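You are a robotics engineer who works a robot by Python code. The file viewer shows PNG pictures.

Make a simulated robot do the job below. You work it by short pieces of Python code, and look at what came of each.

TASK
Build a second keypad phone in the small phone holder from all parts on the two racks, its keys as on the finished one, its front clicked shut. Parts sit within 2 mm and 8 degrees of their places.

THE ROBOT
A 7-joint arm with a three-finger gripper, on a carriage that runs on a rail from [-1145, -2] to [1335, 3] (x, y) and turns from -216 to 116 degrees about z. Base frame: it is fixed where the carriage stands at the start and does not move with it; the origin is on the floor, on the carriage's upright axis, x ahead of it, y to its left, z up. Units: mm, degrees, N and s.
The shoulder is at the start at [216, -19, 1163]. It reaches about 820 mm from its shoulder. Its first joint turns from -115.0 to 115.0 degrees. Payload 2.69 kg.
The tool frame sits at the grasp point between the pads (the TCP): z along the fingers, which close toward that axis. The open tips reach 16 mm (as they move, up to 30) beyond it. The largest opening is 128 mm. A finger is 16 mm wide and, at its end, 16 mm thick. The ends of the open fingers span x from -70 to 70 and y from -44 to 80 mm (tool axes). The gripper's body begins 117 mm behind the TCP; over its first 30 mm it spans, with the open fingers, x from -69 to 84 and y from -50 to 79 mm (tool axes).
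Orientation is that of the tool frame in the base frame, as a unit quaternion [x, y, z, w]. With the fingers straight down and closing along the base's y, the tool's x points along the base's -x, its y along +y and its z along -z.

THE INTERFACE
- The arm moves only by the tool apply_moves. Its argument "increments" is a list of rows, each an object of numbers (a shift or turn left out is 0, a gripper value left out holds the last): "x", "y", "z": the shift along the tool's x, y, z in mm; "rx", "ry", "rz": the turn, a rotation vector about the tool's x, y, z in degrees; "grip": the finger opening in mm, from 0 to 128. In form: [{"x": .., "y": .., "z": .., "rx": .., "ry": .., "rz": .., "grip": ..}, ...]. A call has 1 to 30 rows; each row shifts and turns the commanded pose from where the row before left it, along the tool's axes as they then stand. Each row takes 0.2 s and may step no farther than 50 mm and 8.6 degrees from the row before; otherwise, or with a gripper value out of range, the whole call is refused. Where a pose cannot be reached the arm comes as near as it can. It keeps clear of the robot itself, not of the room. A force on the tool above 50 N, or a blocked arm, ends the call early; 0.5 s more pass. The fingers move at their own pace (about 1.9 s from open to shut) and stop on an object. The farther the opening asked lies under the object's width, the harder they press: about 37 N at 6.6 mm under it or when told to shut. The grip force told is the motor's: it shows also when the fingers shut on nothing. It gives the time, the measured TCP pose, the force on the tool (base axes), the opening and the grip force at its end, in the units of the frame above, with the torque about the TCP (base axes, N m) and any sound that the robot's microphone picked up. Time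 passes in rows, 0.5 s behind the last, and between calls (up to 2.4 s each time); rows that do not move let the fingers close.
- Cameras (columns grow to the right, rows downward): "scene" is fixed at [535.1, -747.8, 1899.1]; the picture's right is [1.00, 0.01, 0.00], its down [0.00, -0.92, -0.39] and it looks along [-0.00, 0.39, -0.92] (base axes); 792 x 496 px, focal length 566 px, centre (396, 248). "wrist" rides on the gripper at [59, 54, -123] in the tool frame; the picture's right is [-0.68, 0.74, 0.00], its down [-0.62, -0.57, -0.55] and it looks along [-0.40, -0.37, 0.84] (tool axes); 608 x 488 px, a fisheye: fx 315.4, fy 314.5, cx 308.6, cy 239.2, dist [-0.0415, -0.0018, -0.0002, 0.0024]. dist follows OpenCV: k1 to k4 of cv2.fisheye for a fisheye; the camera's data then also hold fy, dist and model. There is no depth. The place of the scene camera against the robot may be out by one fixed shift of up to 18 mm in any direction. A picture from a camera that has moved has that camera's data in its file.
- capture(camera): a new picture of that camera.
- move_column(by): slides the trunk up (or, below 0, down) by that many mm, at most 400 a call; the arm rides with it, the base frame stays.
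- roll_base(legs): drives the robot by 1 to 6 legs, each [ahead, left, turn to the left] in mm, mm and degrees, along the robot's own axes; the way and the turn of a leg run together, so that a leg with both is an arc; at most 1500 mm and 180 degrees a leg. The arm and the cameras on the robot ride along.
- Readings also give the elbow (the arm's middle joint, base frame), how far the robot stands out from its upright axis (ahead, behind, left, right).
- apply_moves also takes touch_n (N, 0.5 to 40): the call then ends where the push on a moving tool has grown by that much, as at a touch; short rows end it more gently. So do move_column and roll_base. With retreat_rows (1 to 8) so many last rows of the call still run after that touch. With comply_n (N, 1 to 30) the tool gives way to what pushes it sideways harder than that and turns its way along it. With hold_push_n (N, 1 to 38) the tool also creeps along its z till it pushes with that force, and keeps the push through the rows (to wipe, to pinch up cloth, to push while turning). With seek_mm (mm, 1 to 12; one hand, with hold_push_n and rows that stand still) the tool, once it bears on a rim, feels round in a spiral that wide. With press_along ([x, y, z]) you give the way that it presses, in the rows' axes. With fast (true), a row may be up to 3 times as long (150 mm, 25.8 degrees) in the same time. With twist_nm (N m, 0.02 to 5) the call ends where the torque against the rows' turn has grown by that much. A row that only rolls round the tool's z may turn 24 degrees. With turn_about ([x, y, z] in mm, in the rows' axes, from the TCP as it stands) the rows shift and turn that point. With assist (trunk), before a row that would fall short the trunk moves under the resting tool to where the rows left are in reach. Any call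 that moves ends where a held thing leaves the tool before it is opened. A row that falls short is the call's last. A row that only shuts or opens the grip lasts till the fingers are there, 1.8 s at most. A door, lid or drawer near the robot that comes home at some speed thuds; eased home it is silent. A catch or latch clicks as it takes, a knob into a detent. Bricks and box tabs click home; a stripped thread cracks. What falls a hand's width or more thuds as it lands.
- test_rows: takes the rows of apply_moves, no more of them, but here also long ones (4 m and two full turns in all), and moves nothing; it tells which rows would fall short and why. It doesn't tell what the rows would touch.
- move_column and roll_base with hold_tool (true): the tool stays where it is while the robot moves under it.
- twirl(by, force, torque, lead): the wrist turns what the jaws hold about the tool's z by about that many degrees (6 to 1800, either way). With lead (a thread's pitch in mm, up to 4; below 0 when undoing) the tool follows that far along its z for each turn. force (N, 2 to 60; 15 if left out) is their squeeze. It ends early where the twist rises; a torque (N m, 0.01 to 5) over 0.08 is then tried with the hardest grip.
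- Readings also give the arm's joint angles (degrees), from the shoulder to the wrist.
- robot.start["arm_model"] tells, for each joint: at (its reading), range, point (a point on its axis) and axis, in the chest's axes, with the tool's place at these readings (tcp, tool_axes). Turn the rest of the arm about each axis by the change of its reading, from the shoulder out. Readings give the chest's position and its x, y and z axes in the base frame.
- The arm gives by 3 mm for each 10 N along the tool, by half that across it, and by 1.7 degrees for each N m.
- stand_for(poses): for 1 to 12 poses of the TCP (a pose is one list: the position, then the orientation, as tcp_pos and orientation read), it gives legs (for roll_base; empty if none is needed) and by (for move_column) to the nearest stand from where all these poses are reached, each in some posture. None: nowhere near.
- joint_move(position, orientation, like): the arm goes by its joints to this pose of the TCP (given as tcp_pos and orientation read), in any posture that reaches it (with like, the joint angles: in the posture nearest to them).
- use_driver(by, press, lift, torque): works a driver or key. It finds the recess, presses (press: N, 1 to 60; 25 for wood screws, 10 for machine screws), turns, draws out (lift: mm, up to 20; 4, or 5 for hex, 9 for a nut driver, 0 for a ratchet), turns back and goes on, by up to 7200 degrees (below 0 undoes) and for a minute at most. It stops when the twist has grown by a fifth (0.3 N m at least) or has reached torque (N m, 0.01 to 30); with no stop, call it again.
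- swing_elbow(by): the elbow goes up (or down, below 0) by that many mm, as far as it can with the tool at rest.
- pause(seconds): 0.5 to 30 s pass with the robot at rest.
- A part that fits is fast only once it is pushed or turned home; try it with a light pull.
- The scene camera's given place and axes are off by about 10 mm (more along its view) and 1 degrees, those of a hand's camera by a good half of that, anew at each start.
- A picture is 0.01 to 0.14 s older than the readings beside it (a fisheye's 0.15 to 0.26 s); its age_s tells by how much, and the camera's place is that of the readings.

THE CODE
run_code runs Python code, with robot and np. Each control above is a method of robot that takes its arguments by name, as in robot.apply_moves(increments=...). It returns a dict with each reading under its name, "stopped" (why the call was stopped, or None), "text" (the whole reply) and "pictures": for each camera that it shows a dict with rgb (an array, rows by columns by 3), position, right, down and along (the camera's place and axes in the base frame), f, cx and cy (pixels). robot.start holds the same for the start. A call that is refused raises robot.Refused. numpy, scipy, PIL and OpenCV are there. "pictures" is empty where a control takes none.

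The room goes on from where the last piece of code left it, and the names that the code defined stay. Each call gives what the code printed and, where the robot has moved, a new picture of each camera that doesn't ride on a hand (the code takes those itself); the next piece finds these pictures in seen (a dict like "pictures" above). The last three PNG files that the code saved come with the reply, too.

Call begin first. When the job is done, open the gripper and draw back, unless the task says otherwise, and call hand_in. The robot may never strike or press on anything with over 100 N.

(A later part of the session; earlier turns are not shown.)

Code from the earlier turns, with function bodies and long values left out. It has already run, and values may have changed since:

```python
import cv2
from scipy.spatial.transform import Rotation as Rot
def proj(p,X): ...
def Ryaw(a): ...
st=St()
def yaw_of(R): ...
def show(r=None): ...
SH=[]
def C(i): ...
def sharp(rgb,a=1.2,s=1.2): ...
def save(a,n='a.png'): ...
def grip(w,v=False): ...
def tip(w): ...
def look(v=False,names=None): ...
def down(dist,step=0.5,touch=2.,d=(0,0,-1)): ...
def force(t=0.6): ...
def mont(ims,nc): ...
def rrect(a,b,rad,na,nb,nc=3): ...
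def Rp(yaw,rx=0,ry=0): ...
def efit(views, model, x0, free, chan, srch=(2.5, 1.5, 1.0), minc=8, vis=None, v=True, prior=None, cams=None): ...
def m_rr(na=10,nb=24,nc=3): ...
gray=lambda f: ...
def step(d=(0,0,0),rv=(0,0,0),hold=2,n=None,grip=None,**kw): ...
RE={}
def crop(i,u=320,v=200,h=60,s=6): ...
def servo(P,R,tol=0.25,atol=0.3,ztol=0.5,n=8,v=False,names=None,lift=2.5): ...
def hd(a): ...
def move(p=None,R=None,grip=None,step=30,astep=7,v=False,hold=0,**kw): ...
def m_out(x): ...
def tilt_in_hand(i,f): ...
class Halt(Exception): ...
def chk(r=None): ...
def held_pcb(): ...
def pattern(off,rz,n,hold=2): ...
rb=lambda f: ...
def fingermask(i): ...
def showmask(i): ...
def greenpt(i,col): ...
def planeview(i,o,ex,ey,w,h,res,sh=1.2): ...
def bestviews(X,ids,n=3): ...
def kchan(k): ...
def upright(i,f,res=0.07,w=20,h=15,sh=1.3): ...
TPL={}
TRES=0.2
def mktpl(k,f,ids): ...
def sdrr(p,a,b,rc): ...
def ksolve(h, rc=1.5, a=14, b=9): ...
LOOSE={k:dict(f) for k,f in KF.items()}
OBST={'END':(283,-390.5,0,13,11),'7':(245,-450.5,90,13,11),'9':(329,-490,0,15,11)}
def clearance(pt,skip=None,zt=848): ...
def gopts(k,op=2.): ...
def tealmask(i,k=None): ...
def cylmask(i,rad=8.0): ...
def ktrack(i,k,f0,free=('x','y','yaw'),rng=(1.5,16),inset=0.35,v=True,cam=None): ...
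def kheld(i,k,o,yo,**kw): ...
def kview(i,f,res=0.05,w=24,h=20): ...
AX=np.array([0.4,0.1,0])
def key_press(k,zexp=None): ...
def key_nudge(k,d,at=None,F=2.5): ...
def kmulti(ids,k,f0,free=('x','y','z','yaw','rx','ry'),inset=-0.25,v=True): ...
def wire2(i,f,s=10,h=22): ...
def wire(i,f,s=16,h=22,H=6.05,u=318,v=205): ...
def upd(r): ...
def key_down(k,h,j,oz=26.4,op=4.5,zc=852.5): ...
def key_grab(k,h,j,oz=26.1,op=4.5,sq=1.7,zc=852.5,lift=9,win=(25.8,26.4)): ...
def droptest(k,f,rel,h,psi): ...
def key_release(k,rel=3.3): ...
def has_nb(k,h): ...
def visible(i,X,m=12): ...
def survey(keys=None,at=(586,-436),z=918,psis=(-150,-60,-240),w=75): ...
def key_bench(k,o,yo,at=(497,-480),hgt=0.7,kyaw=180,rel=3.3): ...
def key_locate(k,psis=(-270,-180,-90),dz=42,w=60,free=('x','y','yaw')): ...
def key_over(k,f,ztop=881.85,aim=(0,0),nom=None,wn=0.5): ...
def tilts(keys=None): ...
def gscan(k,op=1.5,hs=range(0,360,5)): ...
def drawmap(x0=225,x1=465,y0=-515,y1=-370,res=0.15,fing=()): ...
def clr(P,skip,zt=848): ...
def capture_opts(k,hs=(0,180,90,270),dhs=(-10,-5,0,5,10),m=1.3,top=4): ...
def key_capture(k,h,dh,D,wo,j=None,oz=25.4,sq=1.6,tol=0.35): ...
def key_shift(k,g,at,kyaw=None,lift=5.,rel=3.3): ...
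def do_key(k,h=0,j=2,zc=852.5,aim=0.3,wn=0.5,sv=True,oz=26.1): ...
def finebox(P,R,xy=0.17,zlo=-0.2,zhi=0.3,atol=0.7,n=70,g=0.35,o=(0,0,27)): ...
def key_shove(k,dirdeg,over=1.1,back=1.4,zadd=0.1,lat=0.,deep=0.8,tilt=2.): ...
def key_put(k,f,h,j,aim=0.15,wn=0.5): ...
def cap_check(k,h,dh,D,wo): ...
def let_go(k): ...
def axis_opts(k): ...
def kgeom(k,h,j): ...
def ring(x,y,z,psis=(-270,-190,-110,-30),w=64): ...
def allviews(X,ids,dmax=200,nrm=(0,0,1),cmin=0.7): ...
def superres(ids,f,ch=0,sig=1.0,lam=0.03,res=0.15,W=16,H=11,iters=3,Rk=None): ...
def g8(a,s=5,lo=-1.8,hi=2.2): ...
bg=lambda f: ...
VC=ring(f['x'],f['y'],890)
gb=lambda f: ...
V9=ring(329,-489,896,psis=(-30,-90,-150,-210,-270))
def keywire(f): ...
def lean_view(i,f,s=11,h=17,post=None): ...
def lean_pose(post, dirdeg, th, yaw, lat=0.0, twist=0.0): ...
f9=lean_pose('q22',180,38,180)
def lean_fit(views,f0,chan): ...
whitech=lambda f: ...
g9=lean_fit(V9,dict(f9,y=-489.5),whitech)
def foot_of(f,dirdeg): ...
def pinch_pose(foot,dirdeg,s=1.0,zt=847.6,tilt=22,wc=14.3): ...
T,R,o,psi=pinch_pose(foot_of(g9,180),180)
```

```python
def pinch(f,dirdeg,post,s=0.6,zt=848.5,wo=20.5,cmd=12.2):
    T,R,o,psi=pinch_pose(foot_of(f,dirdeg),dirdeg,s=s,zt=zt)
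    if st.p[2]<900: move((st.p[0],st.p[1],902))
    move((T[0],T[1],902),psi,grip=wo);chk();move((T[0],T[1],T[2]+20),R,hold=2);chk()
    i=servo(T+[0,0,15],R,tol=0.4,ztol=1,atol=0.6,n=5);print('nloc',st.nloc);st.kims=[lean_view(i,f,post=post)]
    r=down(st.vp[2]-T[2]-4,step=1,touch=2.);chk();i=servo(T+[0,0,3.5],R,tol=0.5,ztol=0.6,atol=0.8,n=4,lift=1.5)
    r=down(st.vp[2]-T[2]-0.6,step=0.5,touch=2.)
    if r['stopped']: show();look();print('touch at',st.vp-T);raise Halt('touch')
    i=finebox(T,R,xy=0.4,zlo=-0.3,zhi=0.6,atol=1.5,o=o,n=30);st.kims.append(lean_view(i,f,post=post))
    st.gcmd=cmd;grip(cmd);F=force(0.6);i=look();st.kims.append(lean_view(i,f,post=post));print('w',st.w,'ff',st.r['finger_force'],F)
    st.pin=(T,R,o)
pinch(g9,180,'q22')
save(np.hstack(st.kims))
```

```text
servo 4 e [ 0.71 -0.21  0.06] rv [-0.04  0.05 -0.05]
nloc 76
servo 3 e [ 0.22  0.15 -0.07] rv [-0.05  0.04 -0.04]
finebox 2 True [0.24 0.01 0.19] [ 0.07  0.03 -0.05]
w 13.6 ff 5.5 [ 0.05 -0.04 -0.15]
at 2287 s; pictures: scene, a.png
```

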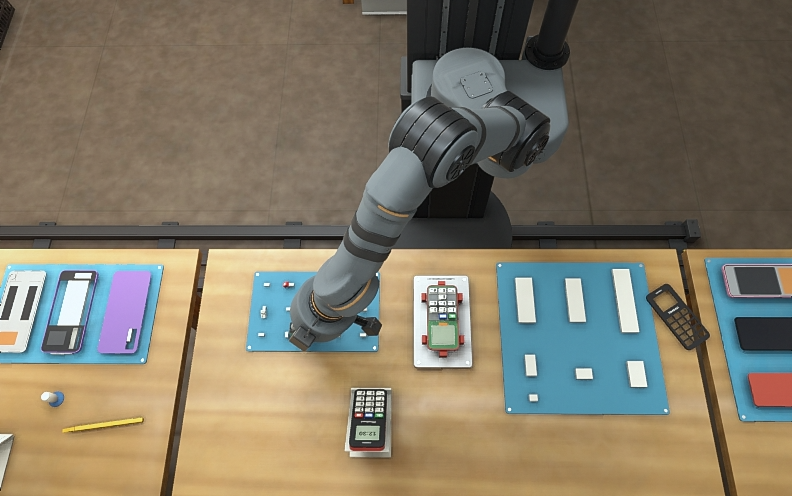

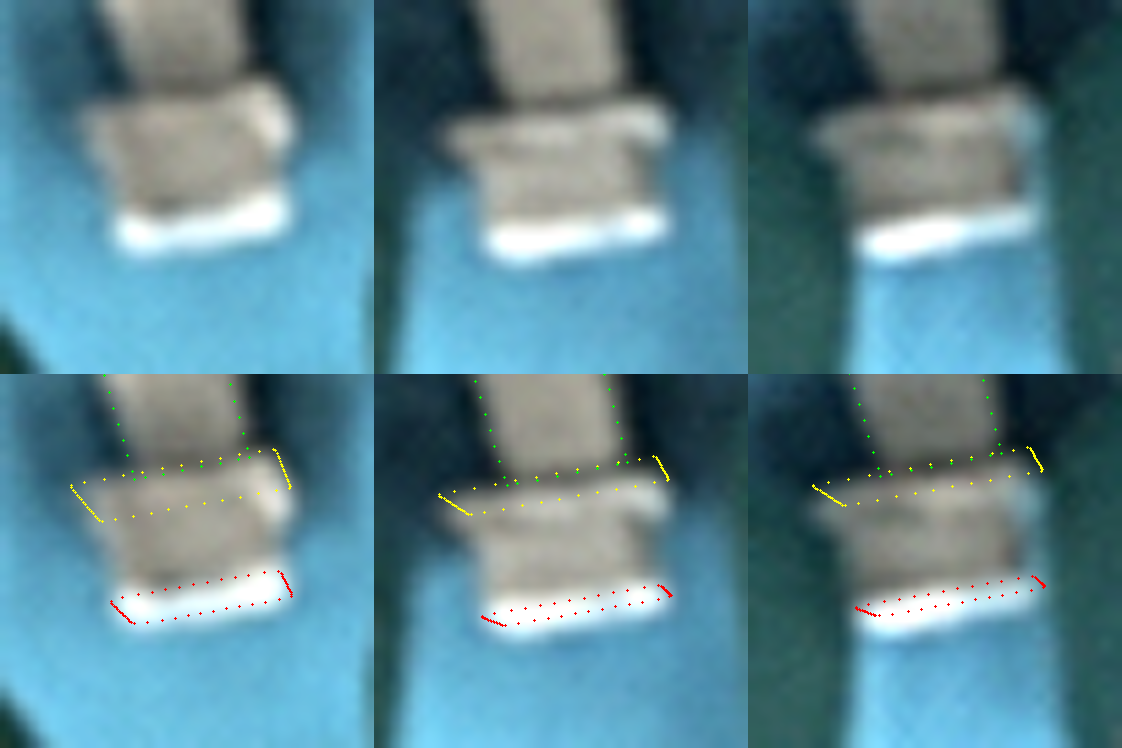

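```python
look();p0=st.vp.copy();ims=[]
step((0,0,1.3),n=2);chk();i=look();print(st.vp-p0);ims.append(crop(i,320,205,30,7))
step((-9,0,0.2),n=9);chk();force(0.5);i=look();print(st.vp-p0,st.w,st.r['finger_force']);ims.append(crop(i,320,205,30,7))
save(mont(ims,2))
```

```text
[-0.04  0.11  0.99]
[-8.79  0.11  0.77] 13.6 5.3
at 2290 s; pictures: scene, a.png
```

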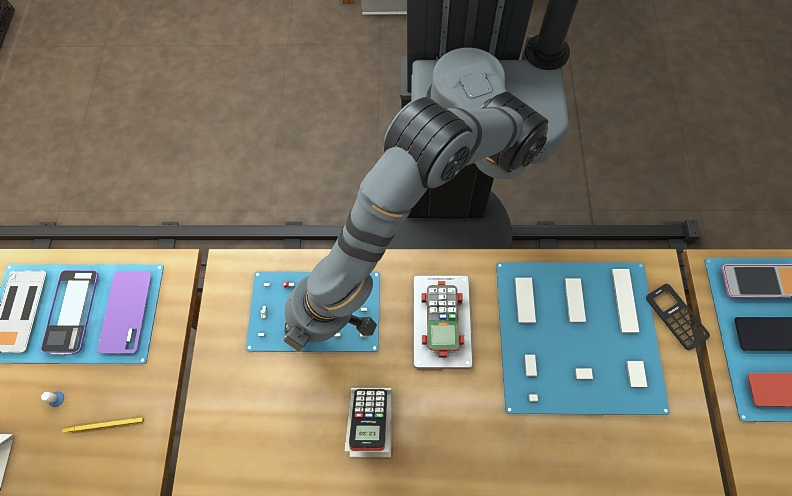

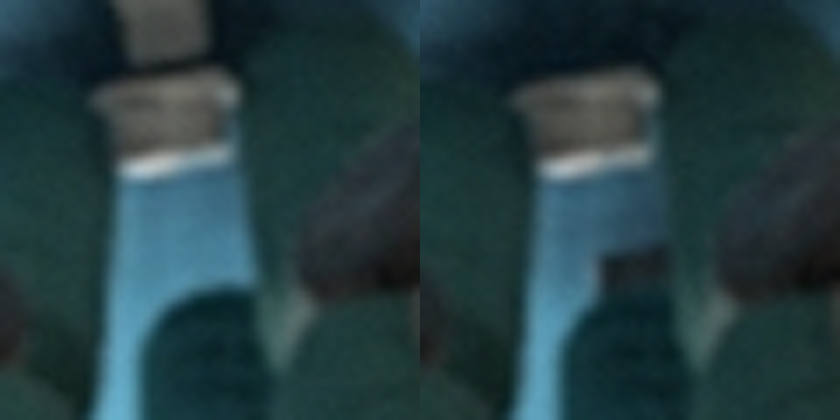

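```python
def pinch_drop(d,p0):
    step((0,0,0.8),n=1);step(d,n=int(np.linalg.norm(d)/2)+1);chk();force(0.5);i=look();print(st.vp-p0);ims=[crop(i,320,205,30,7)]
    for n in range(4):
        dz=st.vp[2]-p0[2]
        if dz<0.35: break
        r=down(dz,step=0.35,touch=1.2);force(0.5);i=look();print('dz',st.vp[2]-p0[2],r['stopped'])
        if r['stopped']: break
    ims.append(crop(i,320,205,30,7))
    grip(17.);force(0.6);i=look();ims.append(crop(i,320,205,30,7))
    step((0,0,1.5),n=2);grip(21);step((0,0,16),n=8);chk();i=look();ims.append(crop(i,320,205,30,7))
    move((st.p[0],st.p[1],900),yaw_of(st.R));chk()
    return ims
ims=pinch_drop((0,23,0),p0)
save(mont(ims,4))
V9=ring(323.5,-466,890)
f=dict(x=323.5,y=-466,z=850.6,yaw=180)
save(mont([kview(i,f) for i in V9],4),'b.png')
```

```text
[-9.74 23.97  1.98]
dz -0.4596819726202739 stopped in row 6: the force on the tool changed by as much as was asked; the commanded pose now lies on the row's line, as far along as the tool got
at 2320 s; pictures: scene, a.png, b.png
```

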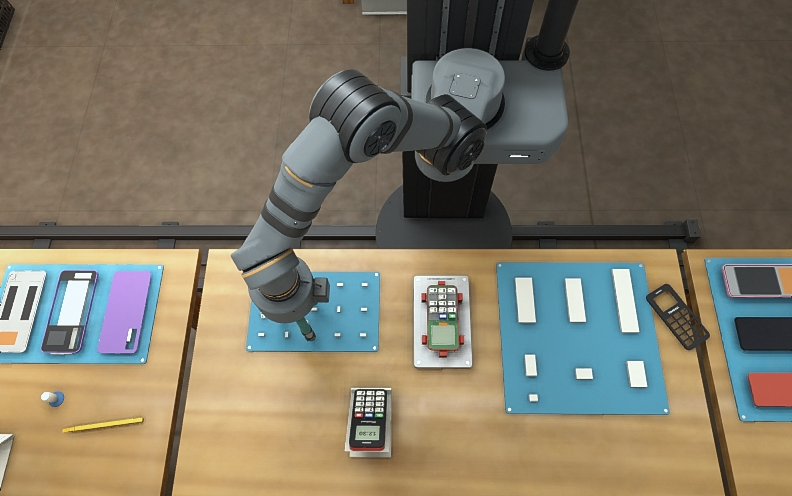

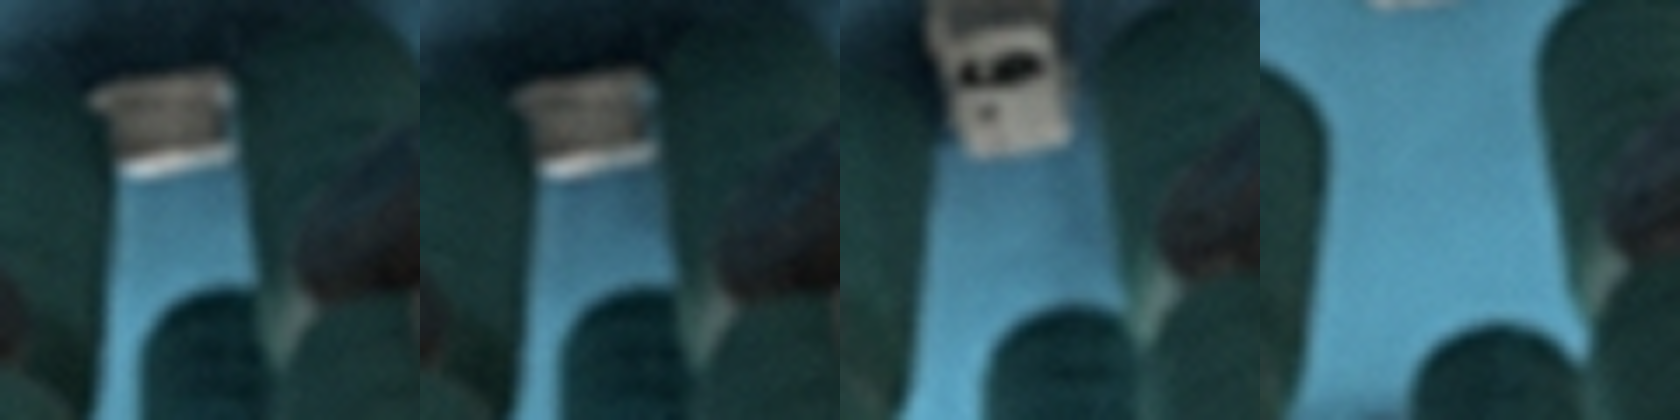

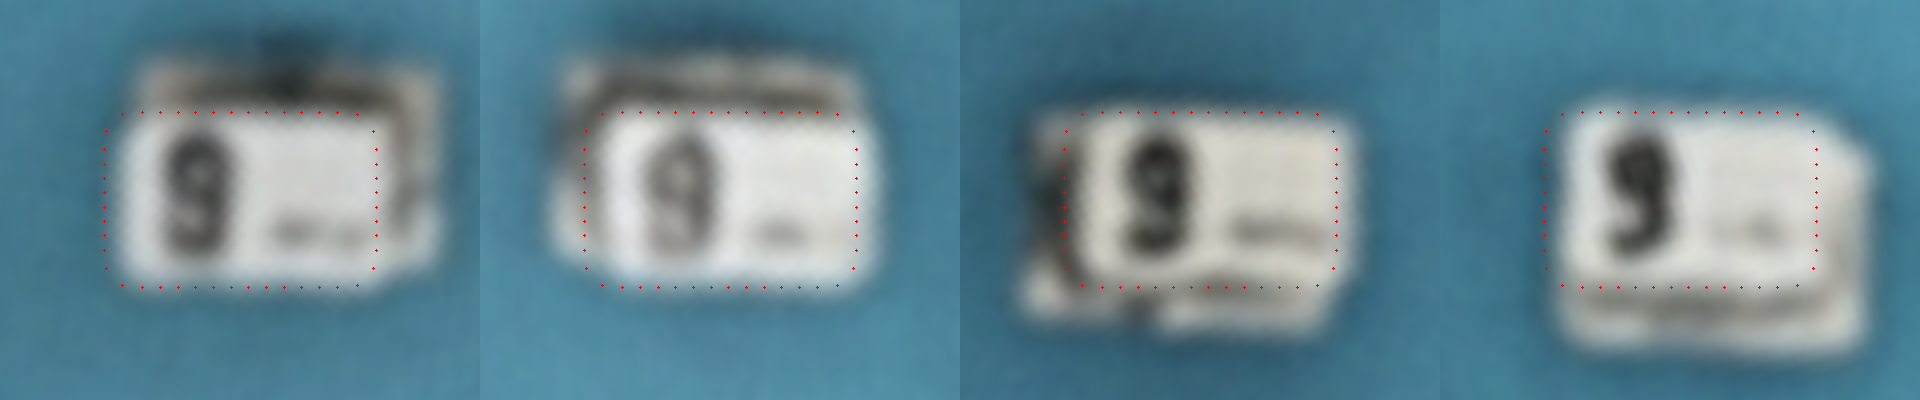

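```python
def adopt(k,views,f,chan=gray):
    g=efit(views,m_rr(8,6,1),dict(f,a=13.6,b=8.75,r=1.5),['x','y','yaw'],chan,srch=(1.8,1.0,0.8),minc=8,vis=lambda d:d<-0.1)
    LOOSE[k]=dict(x=g['x'],y=g['y'],z=850.6,yaw=g['yaw']%360);OBST.pop(k,None)
    TPL[k]=np.mean([upright(i,LOOSE[k],TRES,20,15,0).astype(np.float32) for i in views],0)
    save(mont([kview(i,g) for i in views],len(views)),'c.png');print(gopts(k))
adopt('9',V9,dict(x=322.4,y=-466,z=850.6,yaw=179))
out=do_key('9',aim=0.6,oz=26.1)
```

```text
{'x': 322.62, 'y': -466.08, 'z': 850.6, 'yaw': 178.46, 'a': 13.6, 'b': 8.75, 'r': 1.5, '_n': 62.0, '_mad': 0.11}
{90: np.float64(4.6), 270: np.float64(2.5), 0: np.float64(0.7), 180: np.float64(10.6)}
9 room 0.7
Traceback (most recent call last):
  File "code149", line 8, in <module>
    out=do_key('9',aim=0.6,oz=26.1)
  File "code116", line 4, in do_key
    if gopts(k)[h]<1: raise Halt('no room')
                      ^^^^^^^^^^^^^^^^^^^^^
Halt: no room
at 2320 s; pictures: c.png
```

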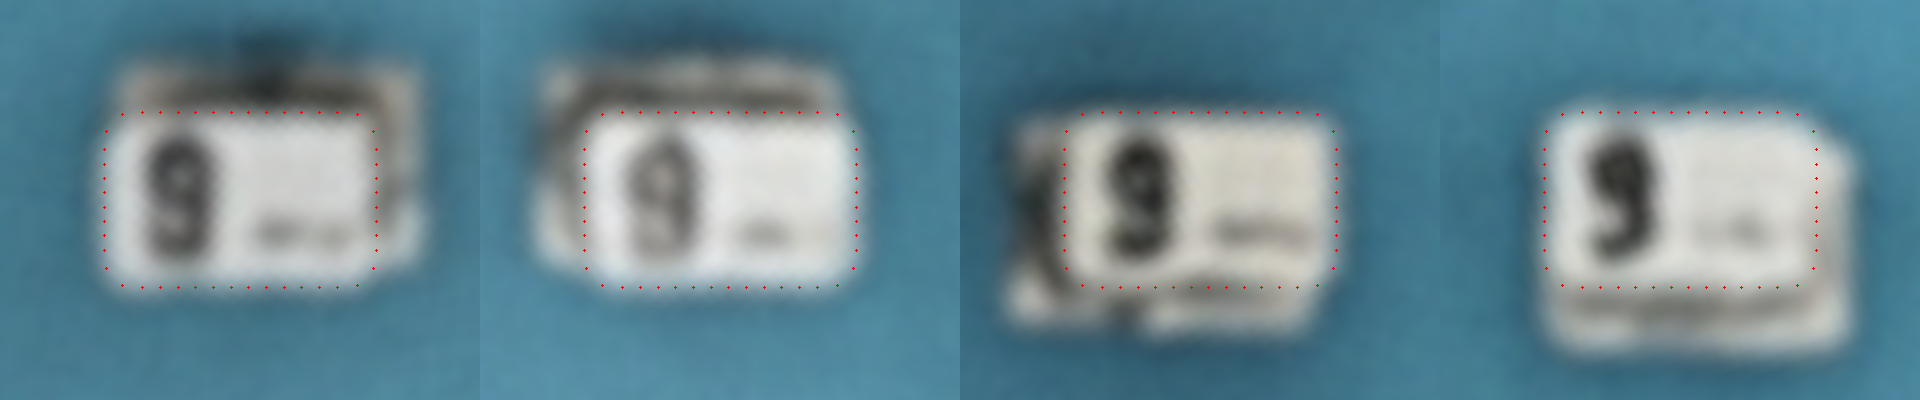

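```python
g=key_capture('9',180,0,hd(LOOSE['9']['yaw'])[:2]*0.6,18.5,j=1,oz=25.0)
if not(11.5<st.w<13.3 and 1.8<st.r['finger_force']<9): save(mont(st.kims,2));raise Halt('grip')
g=key_shift('9',g,(314,-465),lift=3)
save(mont(st.kims,4),'c.png')
out=do_key('9',aim=0.6,oz=26.1)
```

```text
servo 3 e [-0.14 -0.26 -0.  ] rv [ 0.03 -0.15  0.15]
9 1440 xyz [ 322.56 -466.11  850.6 ] yaw 180.2 ncc 0.760 n 592 hand [ 0.41  0.41 32.61] yo 31.9
fine 4 True [-0.26, 0.01, 0.05, 0.1]
9 1446 xyz [ 321.8  -466.27  850.6 ] yaw 180.2 ncc 0.641 n 360 hand [-0.34  0.87 24.35] yo 31.9
j 1 w 12.5 ff 4.4 F [0.2  0.33 0.13]
key top above rest 0.22 None
9 1450 xyz [ 312.29 -464.86  850.6 ] yaw 177.3 ncc 0.802 n 650 hand [-0.5   0.64 33.03] yo 29.0
9 room 8.5
servo 1 e [-0.13  0.44 -0.06] rv [-0.3  -0.19  0.32]
fine 2 True [-0.13, 0.04, 0.03, 0.31]
w 12.5 ff 4.5 closed [ 1.13  0.37 25.85] -31.2 ncc 0.90
fine 5 True [0.54, -0.05, 0.08, -0.68]
w 12.4 ff 3.3 closed [ 1.17  0.36 25.92] -31.2 ncc 0.91
9 1465 xyz [ 313.49 -465.07  859.43] yaw -184.1 ncc 0.912 n 518 hand [ 1.16  0.32 25.92] yo -30.6
neighbours ['3', '#', '6', '5', '0'] ztop 882.0316463170424
servo 1 e [-0.28 -0.12 -0.92] rv [ 0.05 -0.26  0.14]
9 1467 xyz [ 568.5  -423.78  885.95] yaw -180.8 ncc 0.904 n 515 hand [ 1.14  0.39 25.92] yo -31.2
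finebox 23 True [-0.15 -0.    0.29] [ 0.04 -0.18  0.3 ]
9 1491 xyz [ 568.23 -423.81  882.32] yaw -181.6 ncc 0.912 n 519 hand [ 1.2   0.37 25.92] yo -32.0
err meas [-0.61  0.  ] -1.7 blend [ -0.74  -0.01 882.32]
9 1493 xyz [ 569.15 -423.86  879.75] yaw 180.9 ncc 0.977 n 650 hand [ 1.86  0.98 36.51] yo -29.5
landed err [ 0.31 -0.06] 0.8
3     3 d [-0.02 -0.09 -0.01] dyaw -1.0 ncc 0.87
1     3 d [ 0.19 -0.19  0.11] dyaw -1.0 ncc 0.94
#     3 d [0.03 0.18 0.13] dyaw 0.7 ncc 0.91
6     3 d [-0.21 -0.06 -0.07] dyaw 0.0 ncc 0.87
*     3 d [0.13 0.21 0.05] dyaw -0.6 ncc 0.93
4     3 d [-0.2  -0.06  0.17] dyaw 0.6 ncc 0.94
5     3 d [ 0.22 -0.23  0.09] dyaw -2.1 ncc 0.94
2     3 d [-0.02  0.03  0.08] dyaw 0.8 ncc 0.88
8     3 d [0.15 0.02 0.1 ] dyaw -2.0 ncc 0.93
0     3 d [0.35 0.07 0.13] dyaw 0.4 ncc 0.92
MENU  3 d [0.09 0.27 0.11] dyaw 0.8 ncc 0.97
CALL  2 d [0.21 0.28 0.4 ] dyaw 0.9 ncc 0.97
9     3 d [ 0.11 -0.11 -0.21] dyaw 0.6 ncc 0.86
at 2407 s; pictures: scene, c.png, a.png, b.png
```

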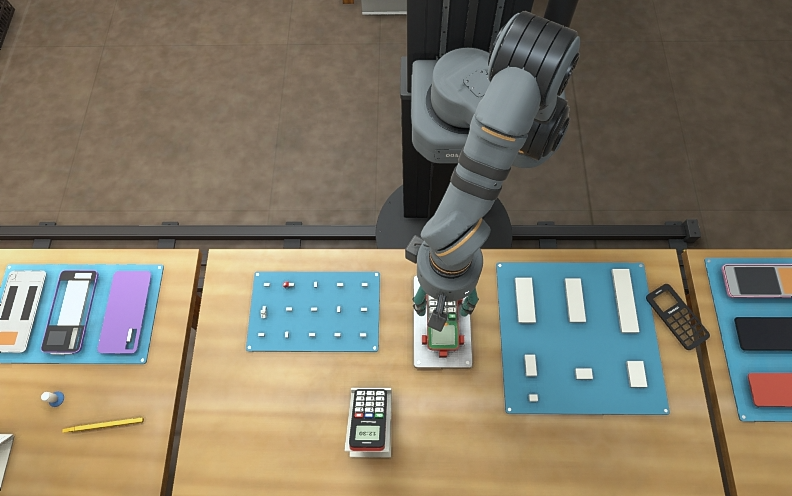

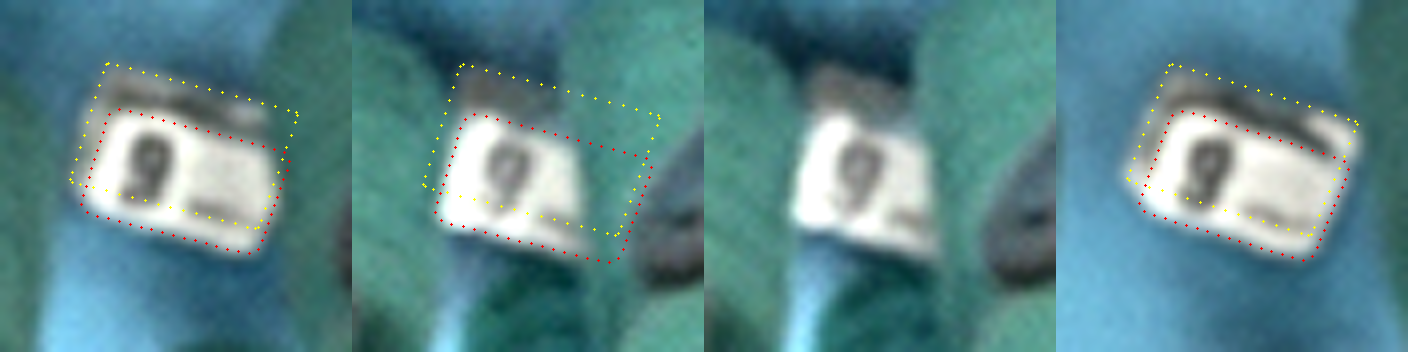

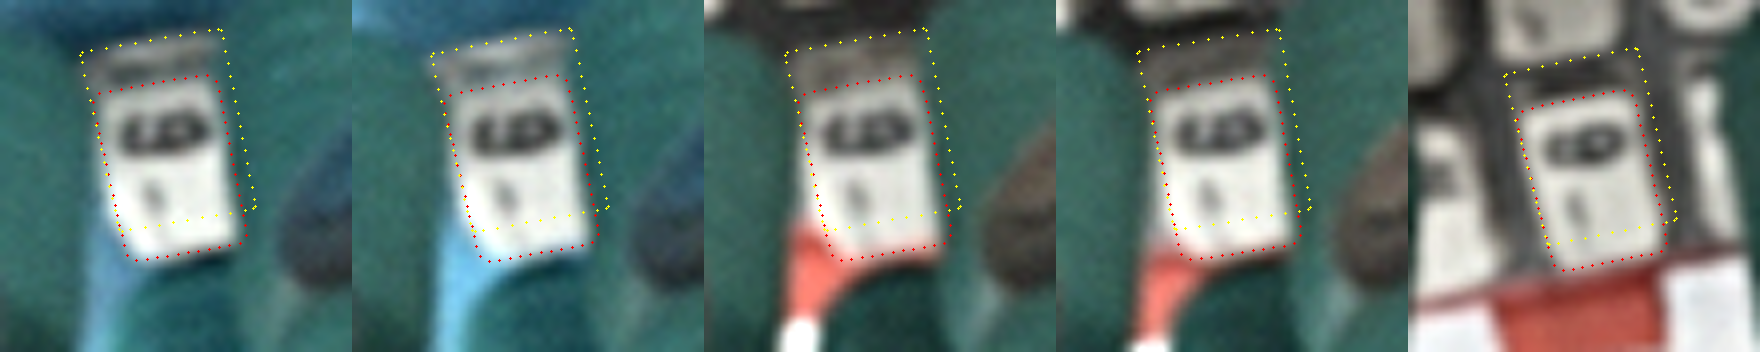

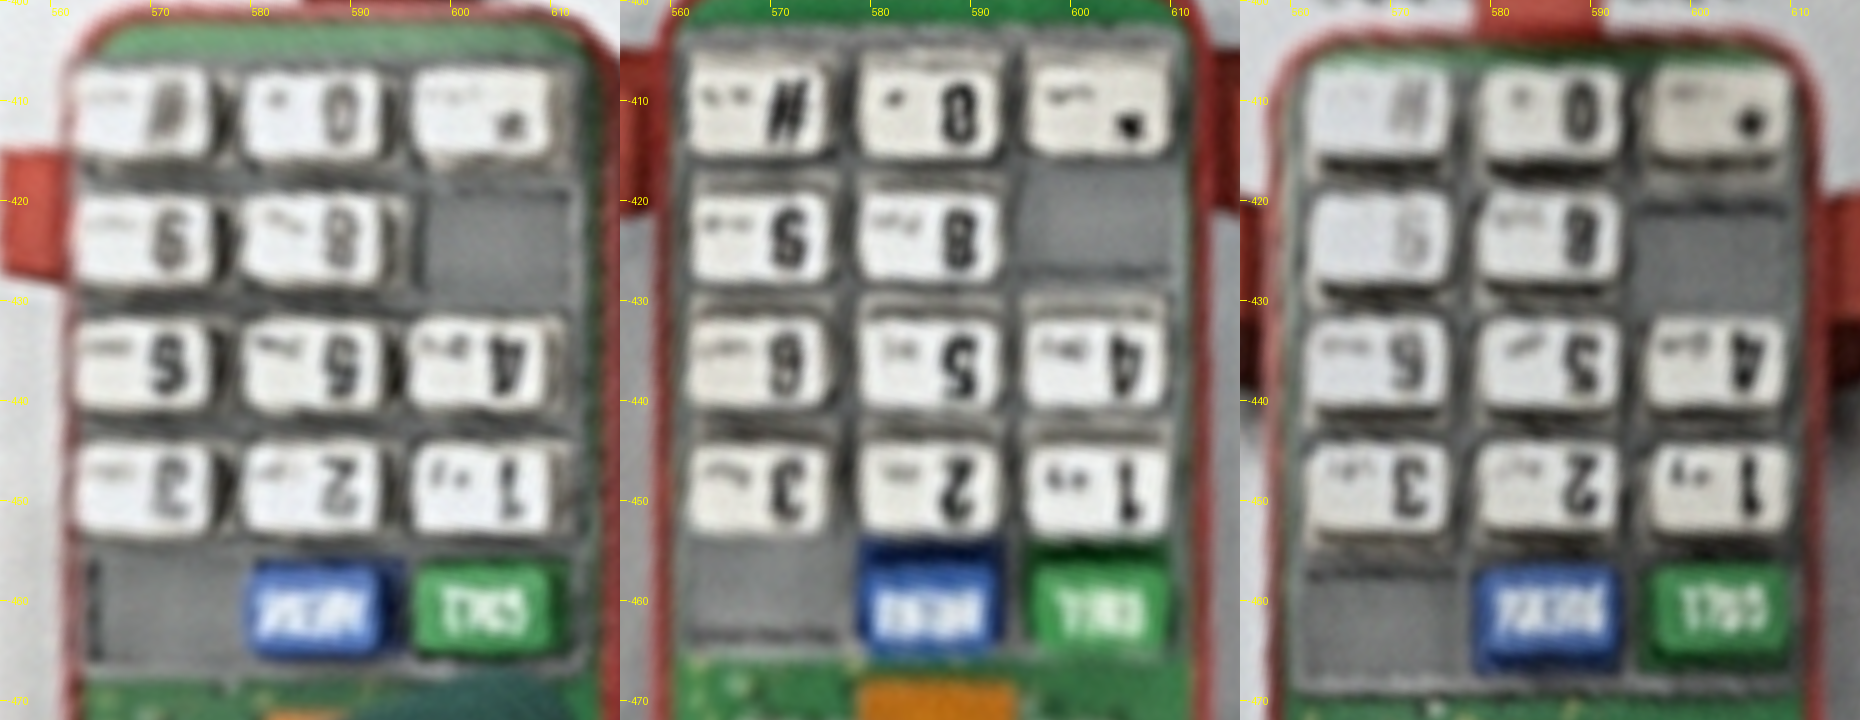

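```python
VE=ring(283,-390.5,896,psis=(-270,-210,-150,-90,-30))
fe=lean_pose('q01',180,45,180);print(fe)
rg=lambda f:(f[...,0]-f[...,1])
ge=efit(VE,m_rr(8,6,1),dict(fe,a=13.6,b=8.75,r=1.3),['x','y','z','yaw','ry'],rg,srch=(2,1.5,1.0),minc=8,vis=lambda d:d<-0.05,prior={'ry':(45,5),'z':(fe['z'],0.3)})
print(foot_of(ge,180))
save(np.hstack([lean_view(i,ge,post='q01') for i in VE]))
```

```text
{'x': np.float64(280.35030483272055), 'y': np.float64(-390.64908207197334), 'z': np.float64(854.0812968850777), 'yaw': 180.0, 'rx': 0, 'ry': 45}
{'x': 281.03, 'y': -390.6, 'z': 854.02, 'yaw': 179.16, 'rx': 0.0, 'ry': 42.96, 'a': 13.6, 'b': 8.75, 'r': 1.3, '_n': 82.0, '_mad': 0.1}
[ 279.67 -390.58  844.48]
at 2422 s; pictures: scene, a.png
```

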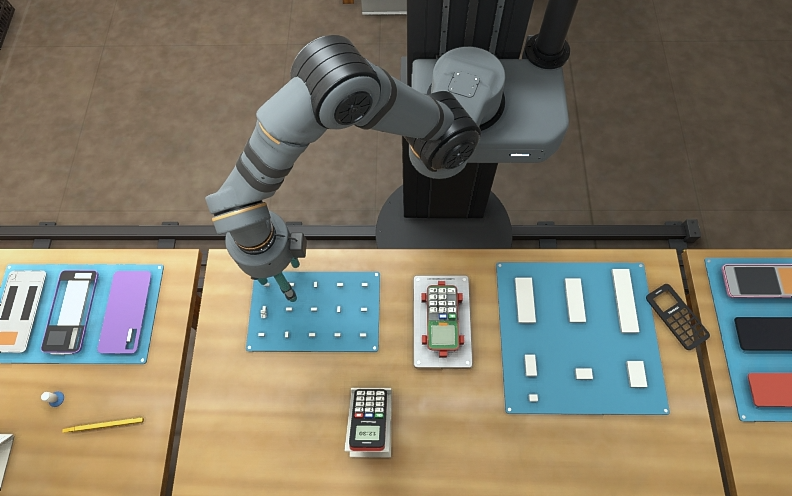

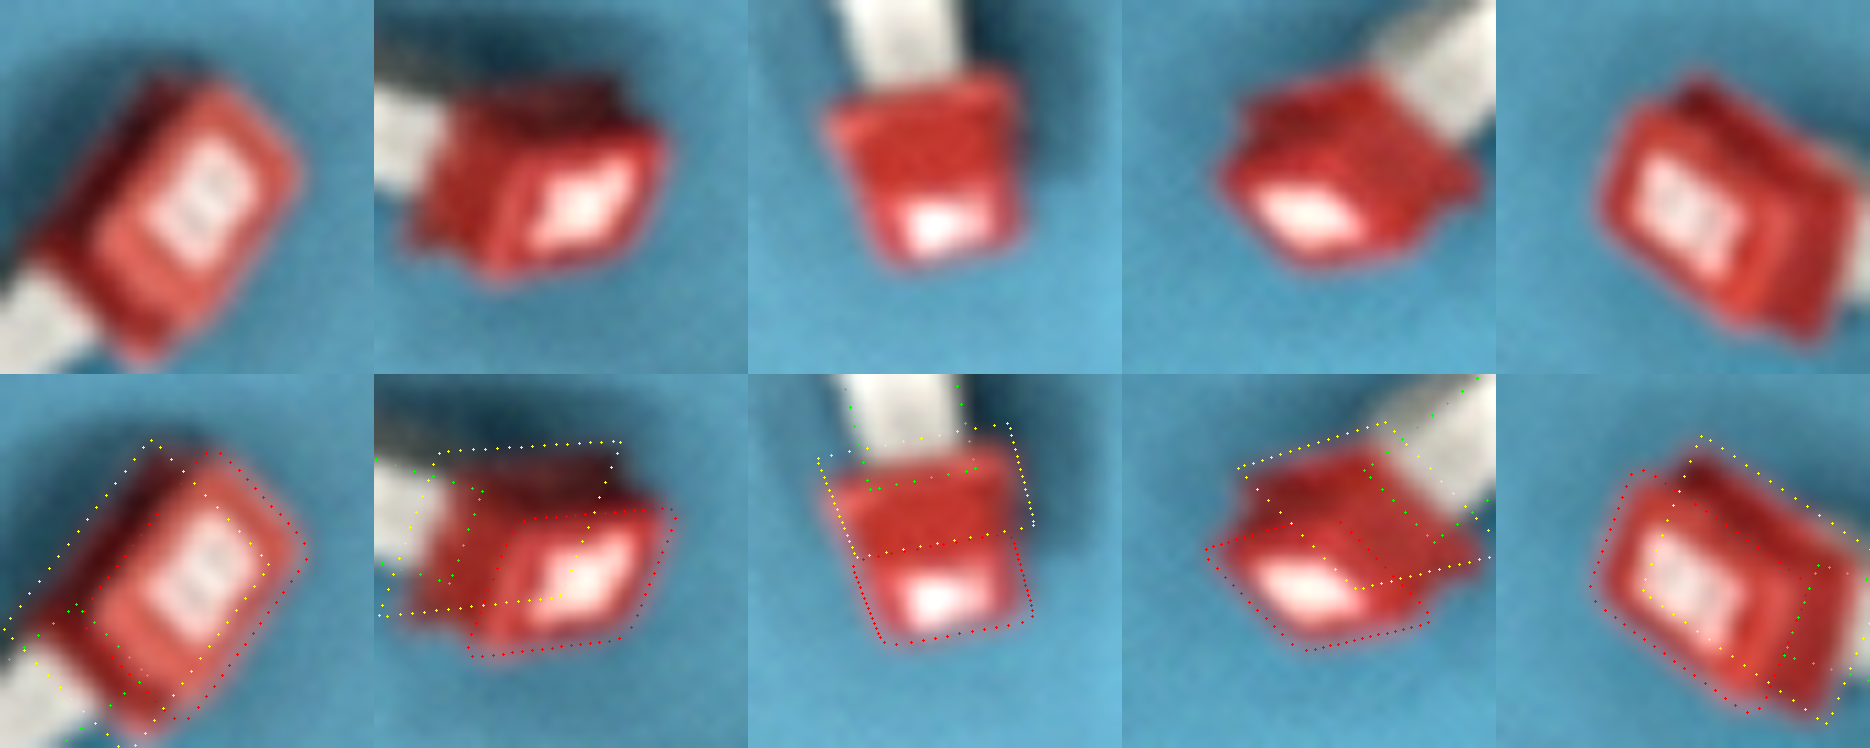

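```python
pinch(ge,180,'q01',s=0.4)
save(np.hstack(st.kims),'c.png')
if not(12.6<st.w<15.2 and 2<st.r['finger_force']<12): raise Halt('pinch')
look();p0=st.vp.copy()
step((0,0,1.5),n=2);chk();i=look();print(st.vp-p0)
step((-9,0,0.3),n=9);chk();force(0.5);i=look();print(st.vp-p0,st.w,st.r['finger_force'])
ims=pinch_drop((-9,-24,0),p0)
save(mont(ims,4))
VE=ring(269,-414.6,890)
f=dict(x=269,y=-414.6,z=850.6,yaw=180)
save(mont([kview(i,f) for i in VE],4),'b.png')
```

```text
servo 3 e [ 0.15 -0.01 -0.37] rv [ 0.03 -0.26  0.31]
nloc 60
servo 3 e [ 0.66 -0.35 -0.04] rv [0.11 0.28 0.23]
finebox 3 True [ 0.36  0.01 -0.15] [0.04 0.22 0.25]
w 14.1 ff 5.3 [ 0.11 -0.14  0.04]
[ 0.   -0.09  0.92]
[-9.38  0.22  1.62] 14.1 4.8
[-18.05 -23.32   2.42]
dz -0.2001340608786677 stopped in row 7: the force on the tool changed by as much as was asked; the commanded pose now lies on the row's line, as far along as the tool got
at 2475 s; pictures: scene, c.png, a.png, b.png
```

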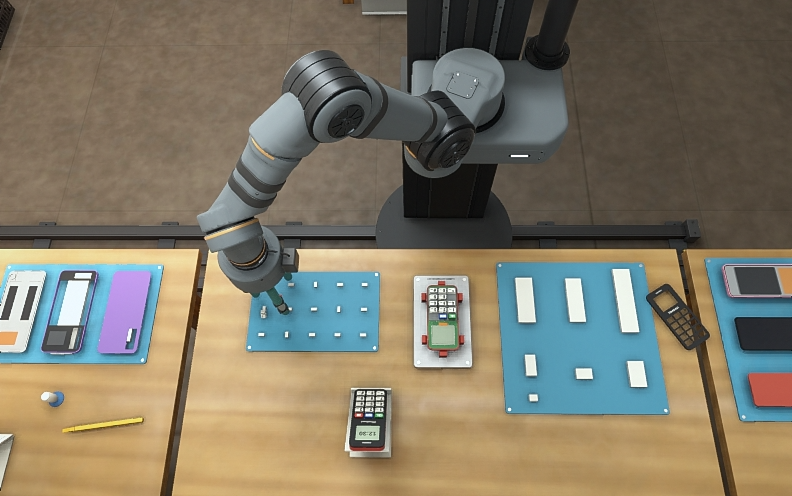

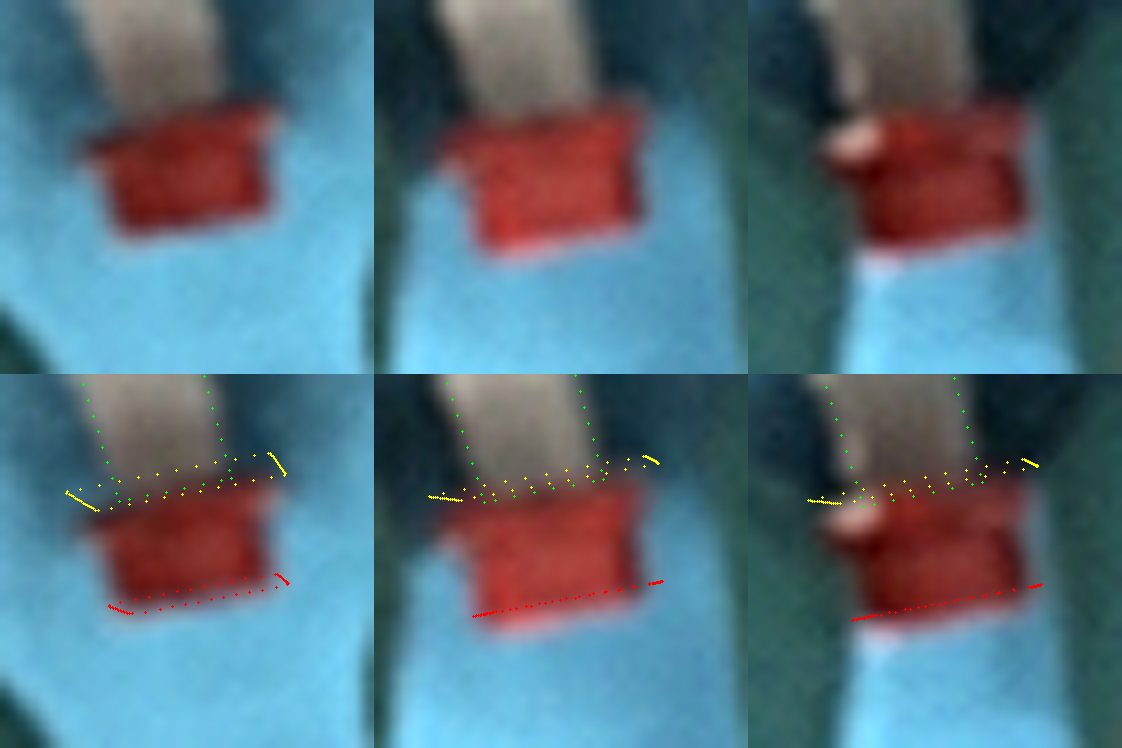

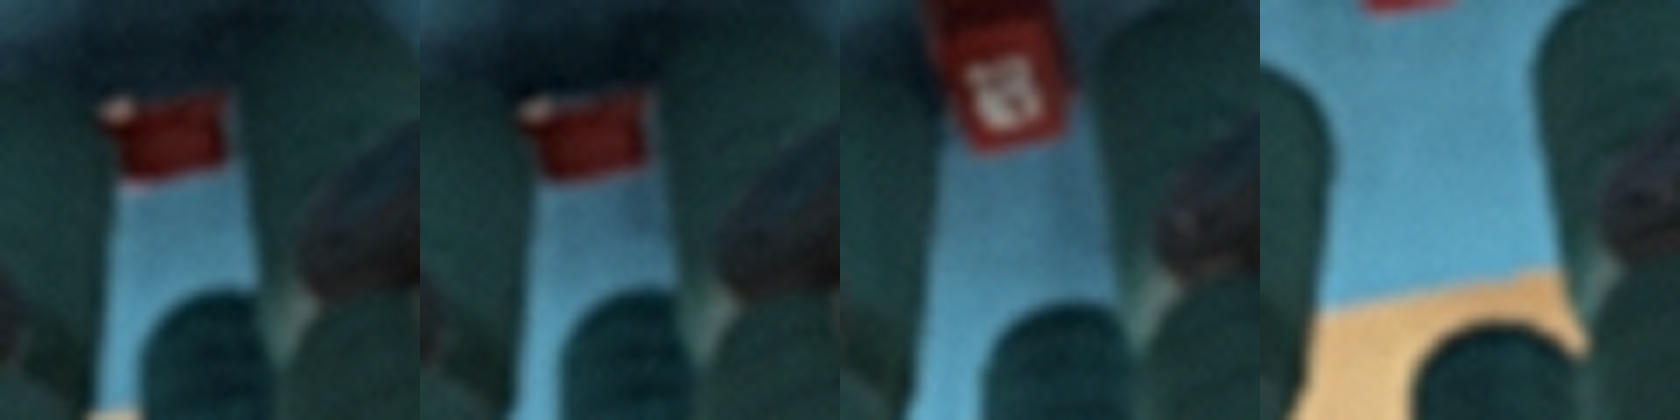

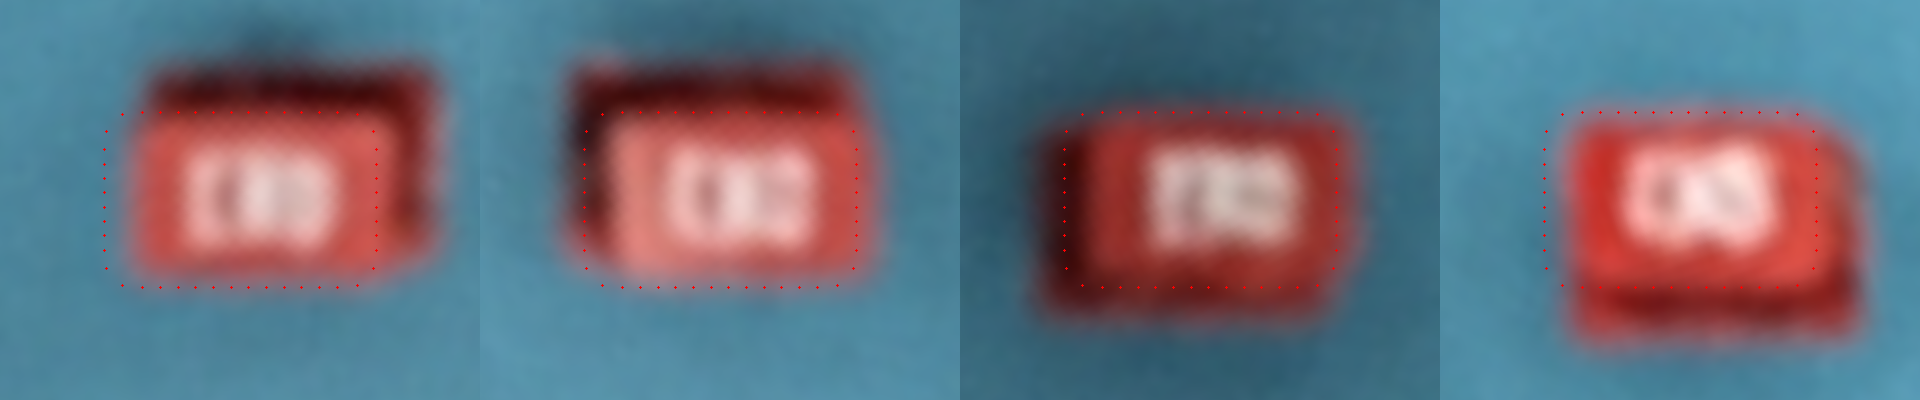

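```python
adopt('END',VE,dict(x=268,y=-414.7,z=850.6,yaw=180),chan=rg)
f=LOOSE['END'];ids=list(VE)
for n,psi in enumerate(np.linspace(-30,-250,16)):
    c=np.array([f['x'],f['y']])-hd(psi+137.5)[:2]*(25+n%3*6)
    move((c[0],c[1],893),psi,grip=90,hold=2);chk();force(0.5);ids.append(look())
v=[i for _,i in allviews(np.array([f['x'],f['y'],f['z']]),ids)];print(len(v))
T,x1=superres(v,f,ch=1,sig=1.0,lam=0.1);_,x2=superres(v,f,ch=1,sig=1.15,lam=0.06)
save(mont([g8(T),g8(x1),g8(x2)],3))
```

```text
{'x': 267.92, 'y': -414.75, 'z': 850.6, 'yaw': 180.13, 'a': 13.6, 'b': 8.75, 'r': 1.5, '_n': 62.0, '_mad': 0.09}
{90: np.float64(3.2), 270: np.float64(3.1), 0: np.float64(5.5), 180: np.float64(3.9)}
20
rms 0.191
rms 0.191
at 2501 s; pictures: scene, c.png, a.png
```

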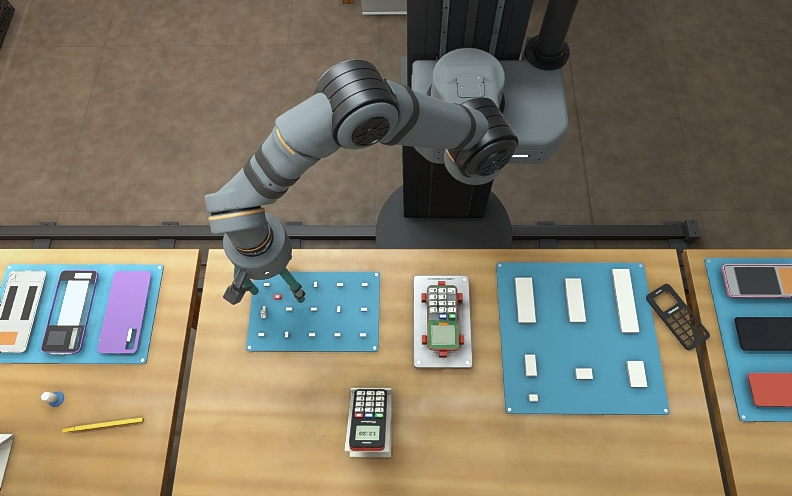

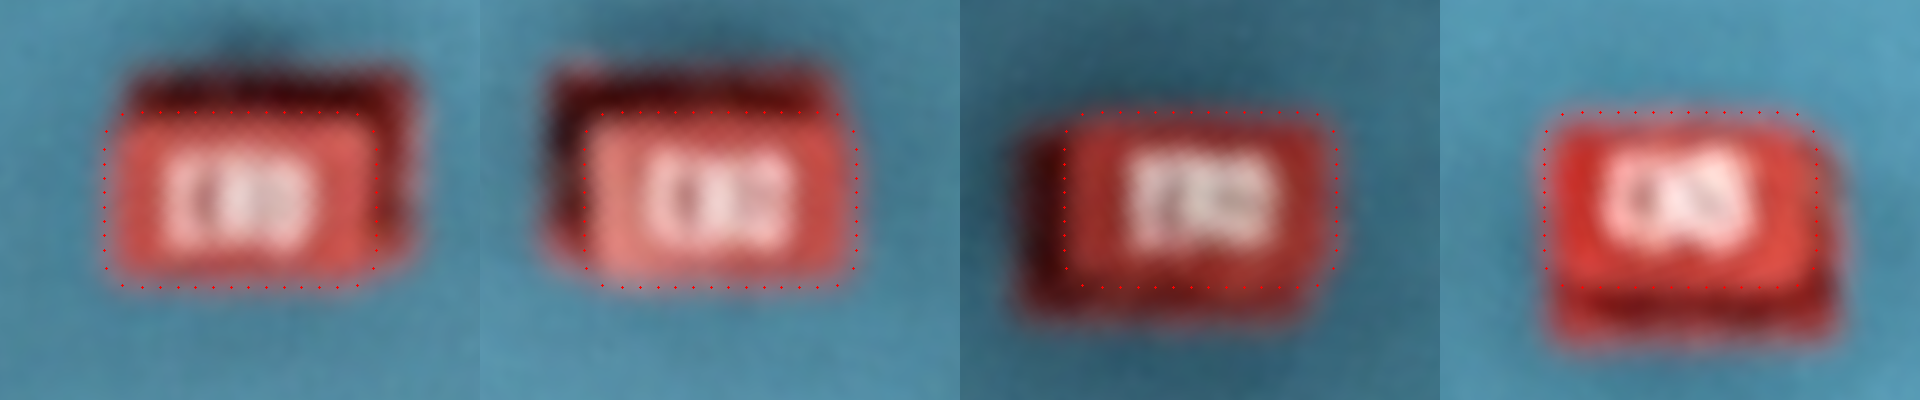

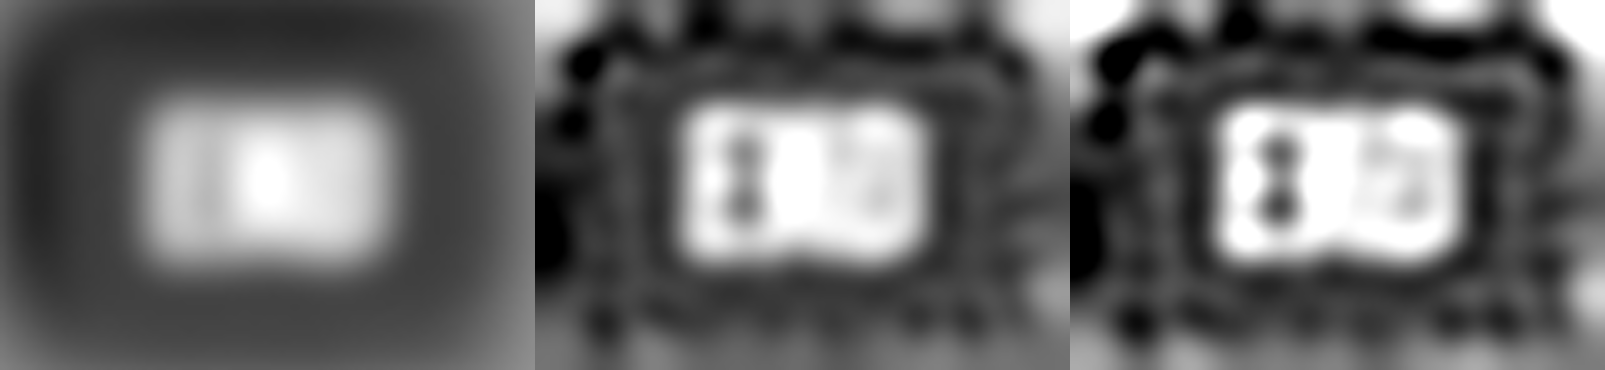

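```python
out=do_key('END',aim=0.6,oz=26.1,wn=0.6)
```

```text
END room 5.5
servo 2 e [-0.48  0.52  0.51] rv [ 0.29  0.03 -0.31]
fine 3 True [-0.5, -0.07, -0.1, -0.34]
w 11.0 ff 0.1 closed [ 1.2   1.76 26.97] -39.1 ncc 0.79
fine 5 True [0.53, 0.23, -0.01, -0.74]
w 11.5 ff 1.2 closed [ 1.13  0.74 26.35] -30.1 ncc 0.85
fine 5 True [0.15, 0.24, 0.14, -0.29]
w 11.0 ff 0.6 closed [ 1.11  0.99 26.57] -34.1 ncc 0.87
fine 2 True [-0.1, 0.28, -0.08, -0.77]
w 8.3 ff 0.0 closed [ 1.66  1.84 26.63] -36.7 ncc 0.71
fine 5 True [-0.08, -0.2, 0.17, -0.2]
w 11.1 ff 0.4 closed [ 1.3   0.96 26.48] -38.3 ncc 0.81
fine 1 True [-0.2, -0.22, -0.03, -1.35]
w 11.0 ff 1.0 closed [ 1.28  0.98 26.34] -35.9 ncc 0.85
Traceback (most recent call last):
  File "code154", line 2, in <module>
    out=do_key('END',aim=0.6,oz=26.1,wn=0.6)
  File "code116", line 5, in do_key
    f=key_grab(k,h,j,oz=oz,op=4.5,sq=1.5,zc=zc,win=(25.9,26.35));st.f=f
  File "code91", line 12, in key_grab
    if tr==5: raise Halt('no grip')
              ^^^^^^^^^^^^^^^^^^^^^
Halt: no grip
at 2541 s; pictures: scene
```

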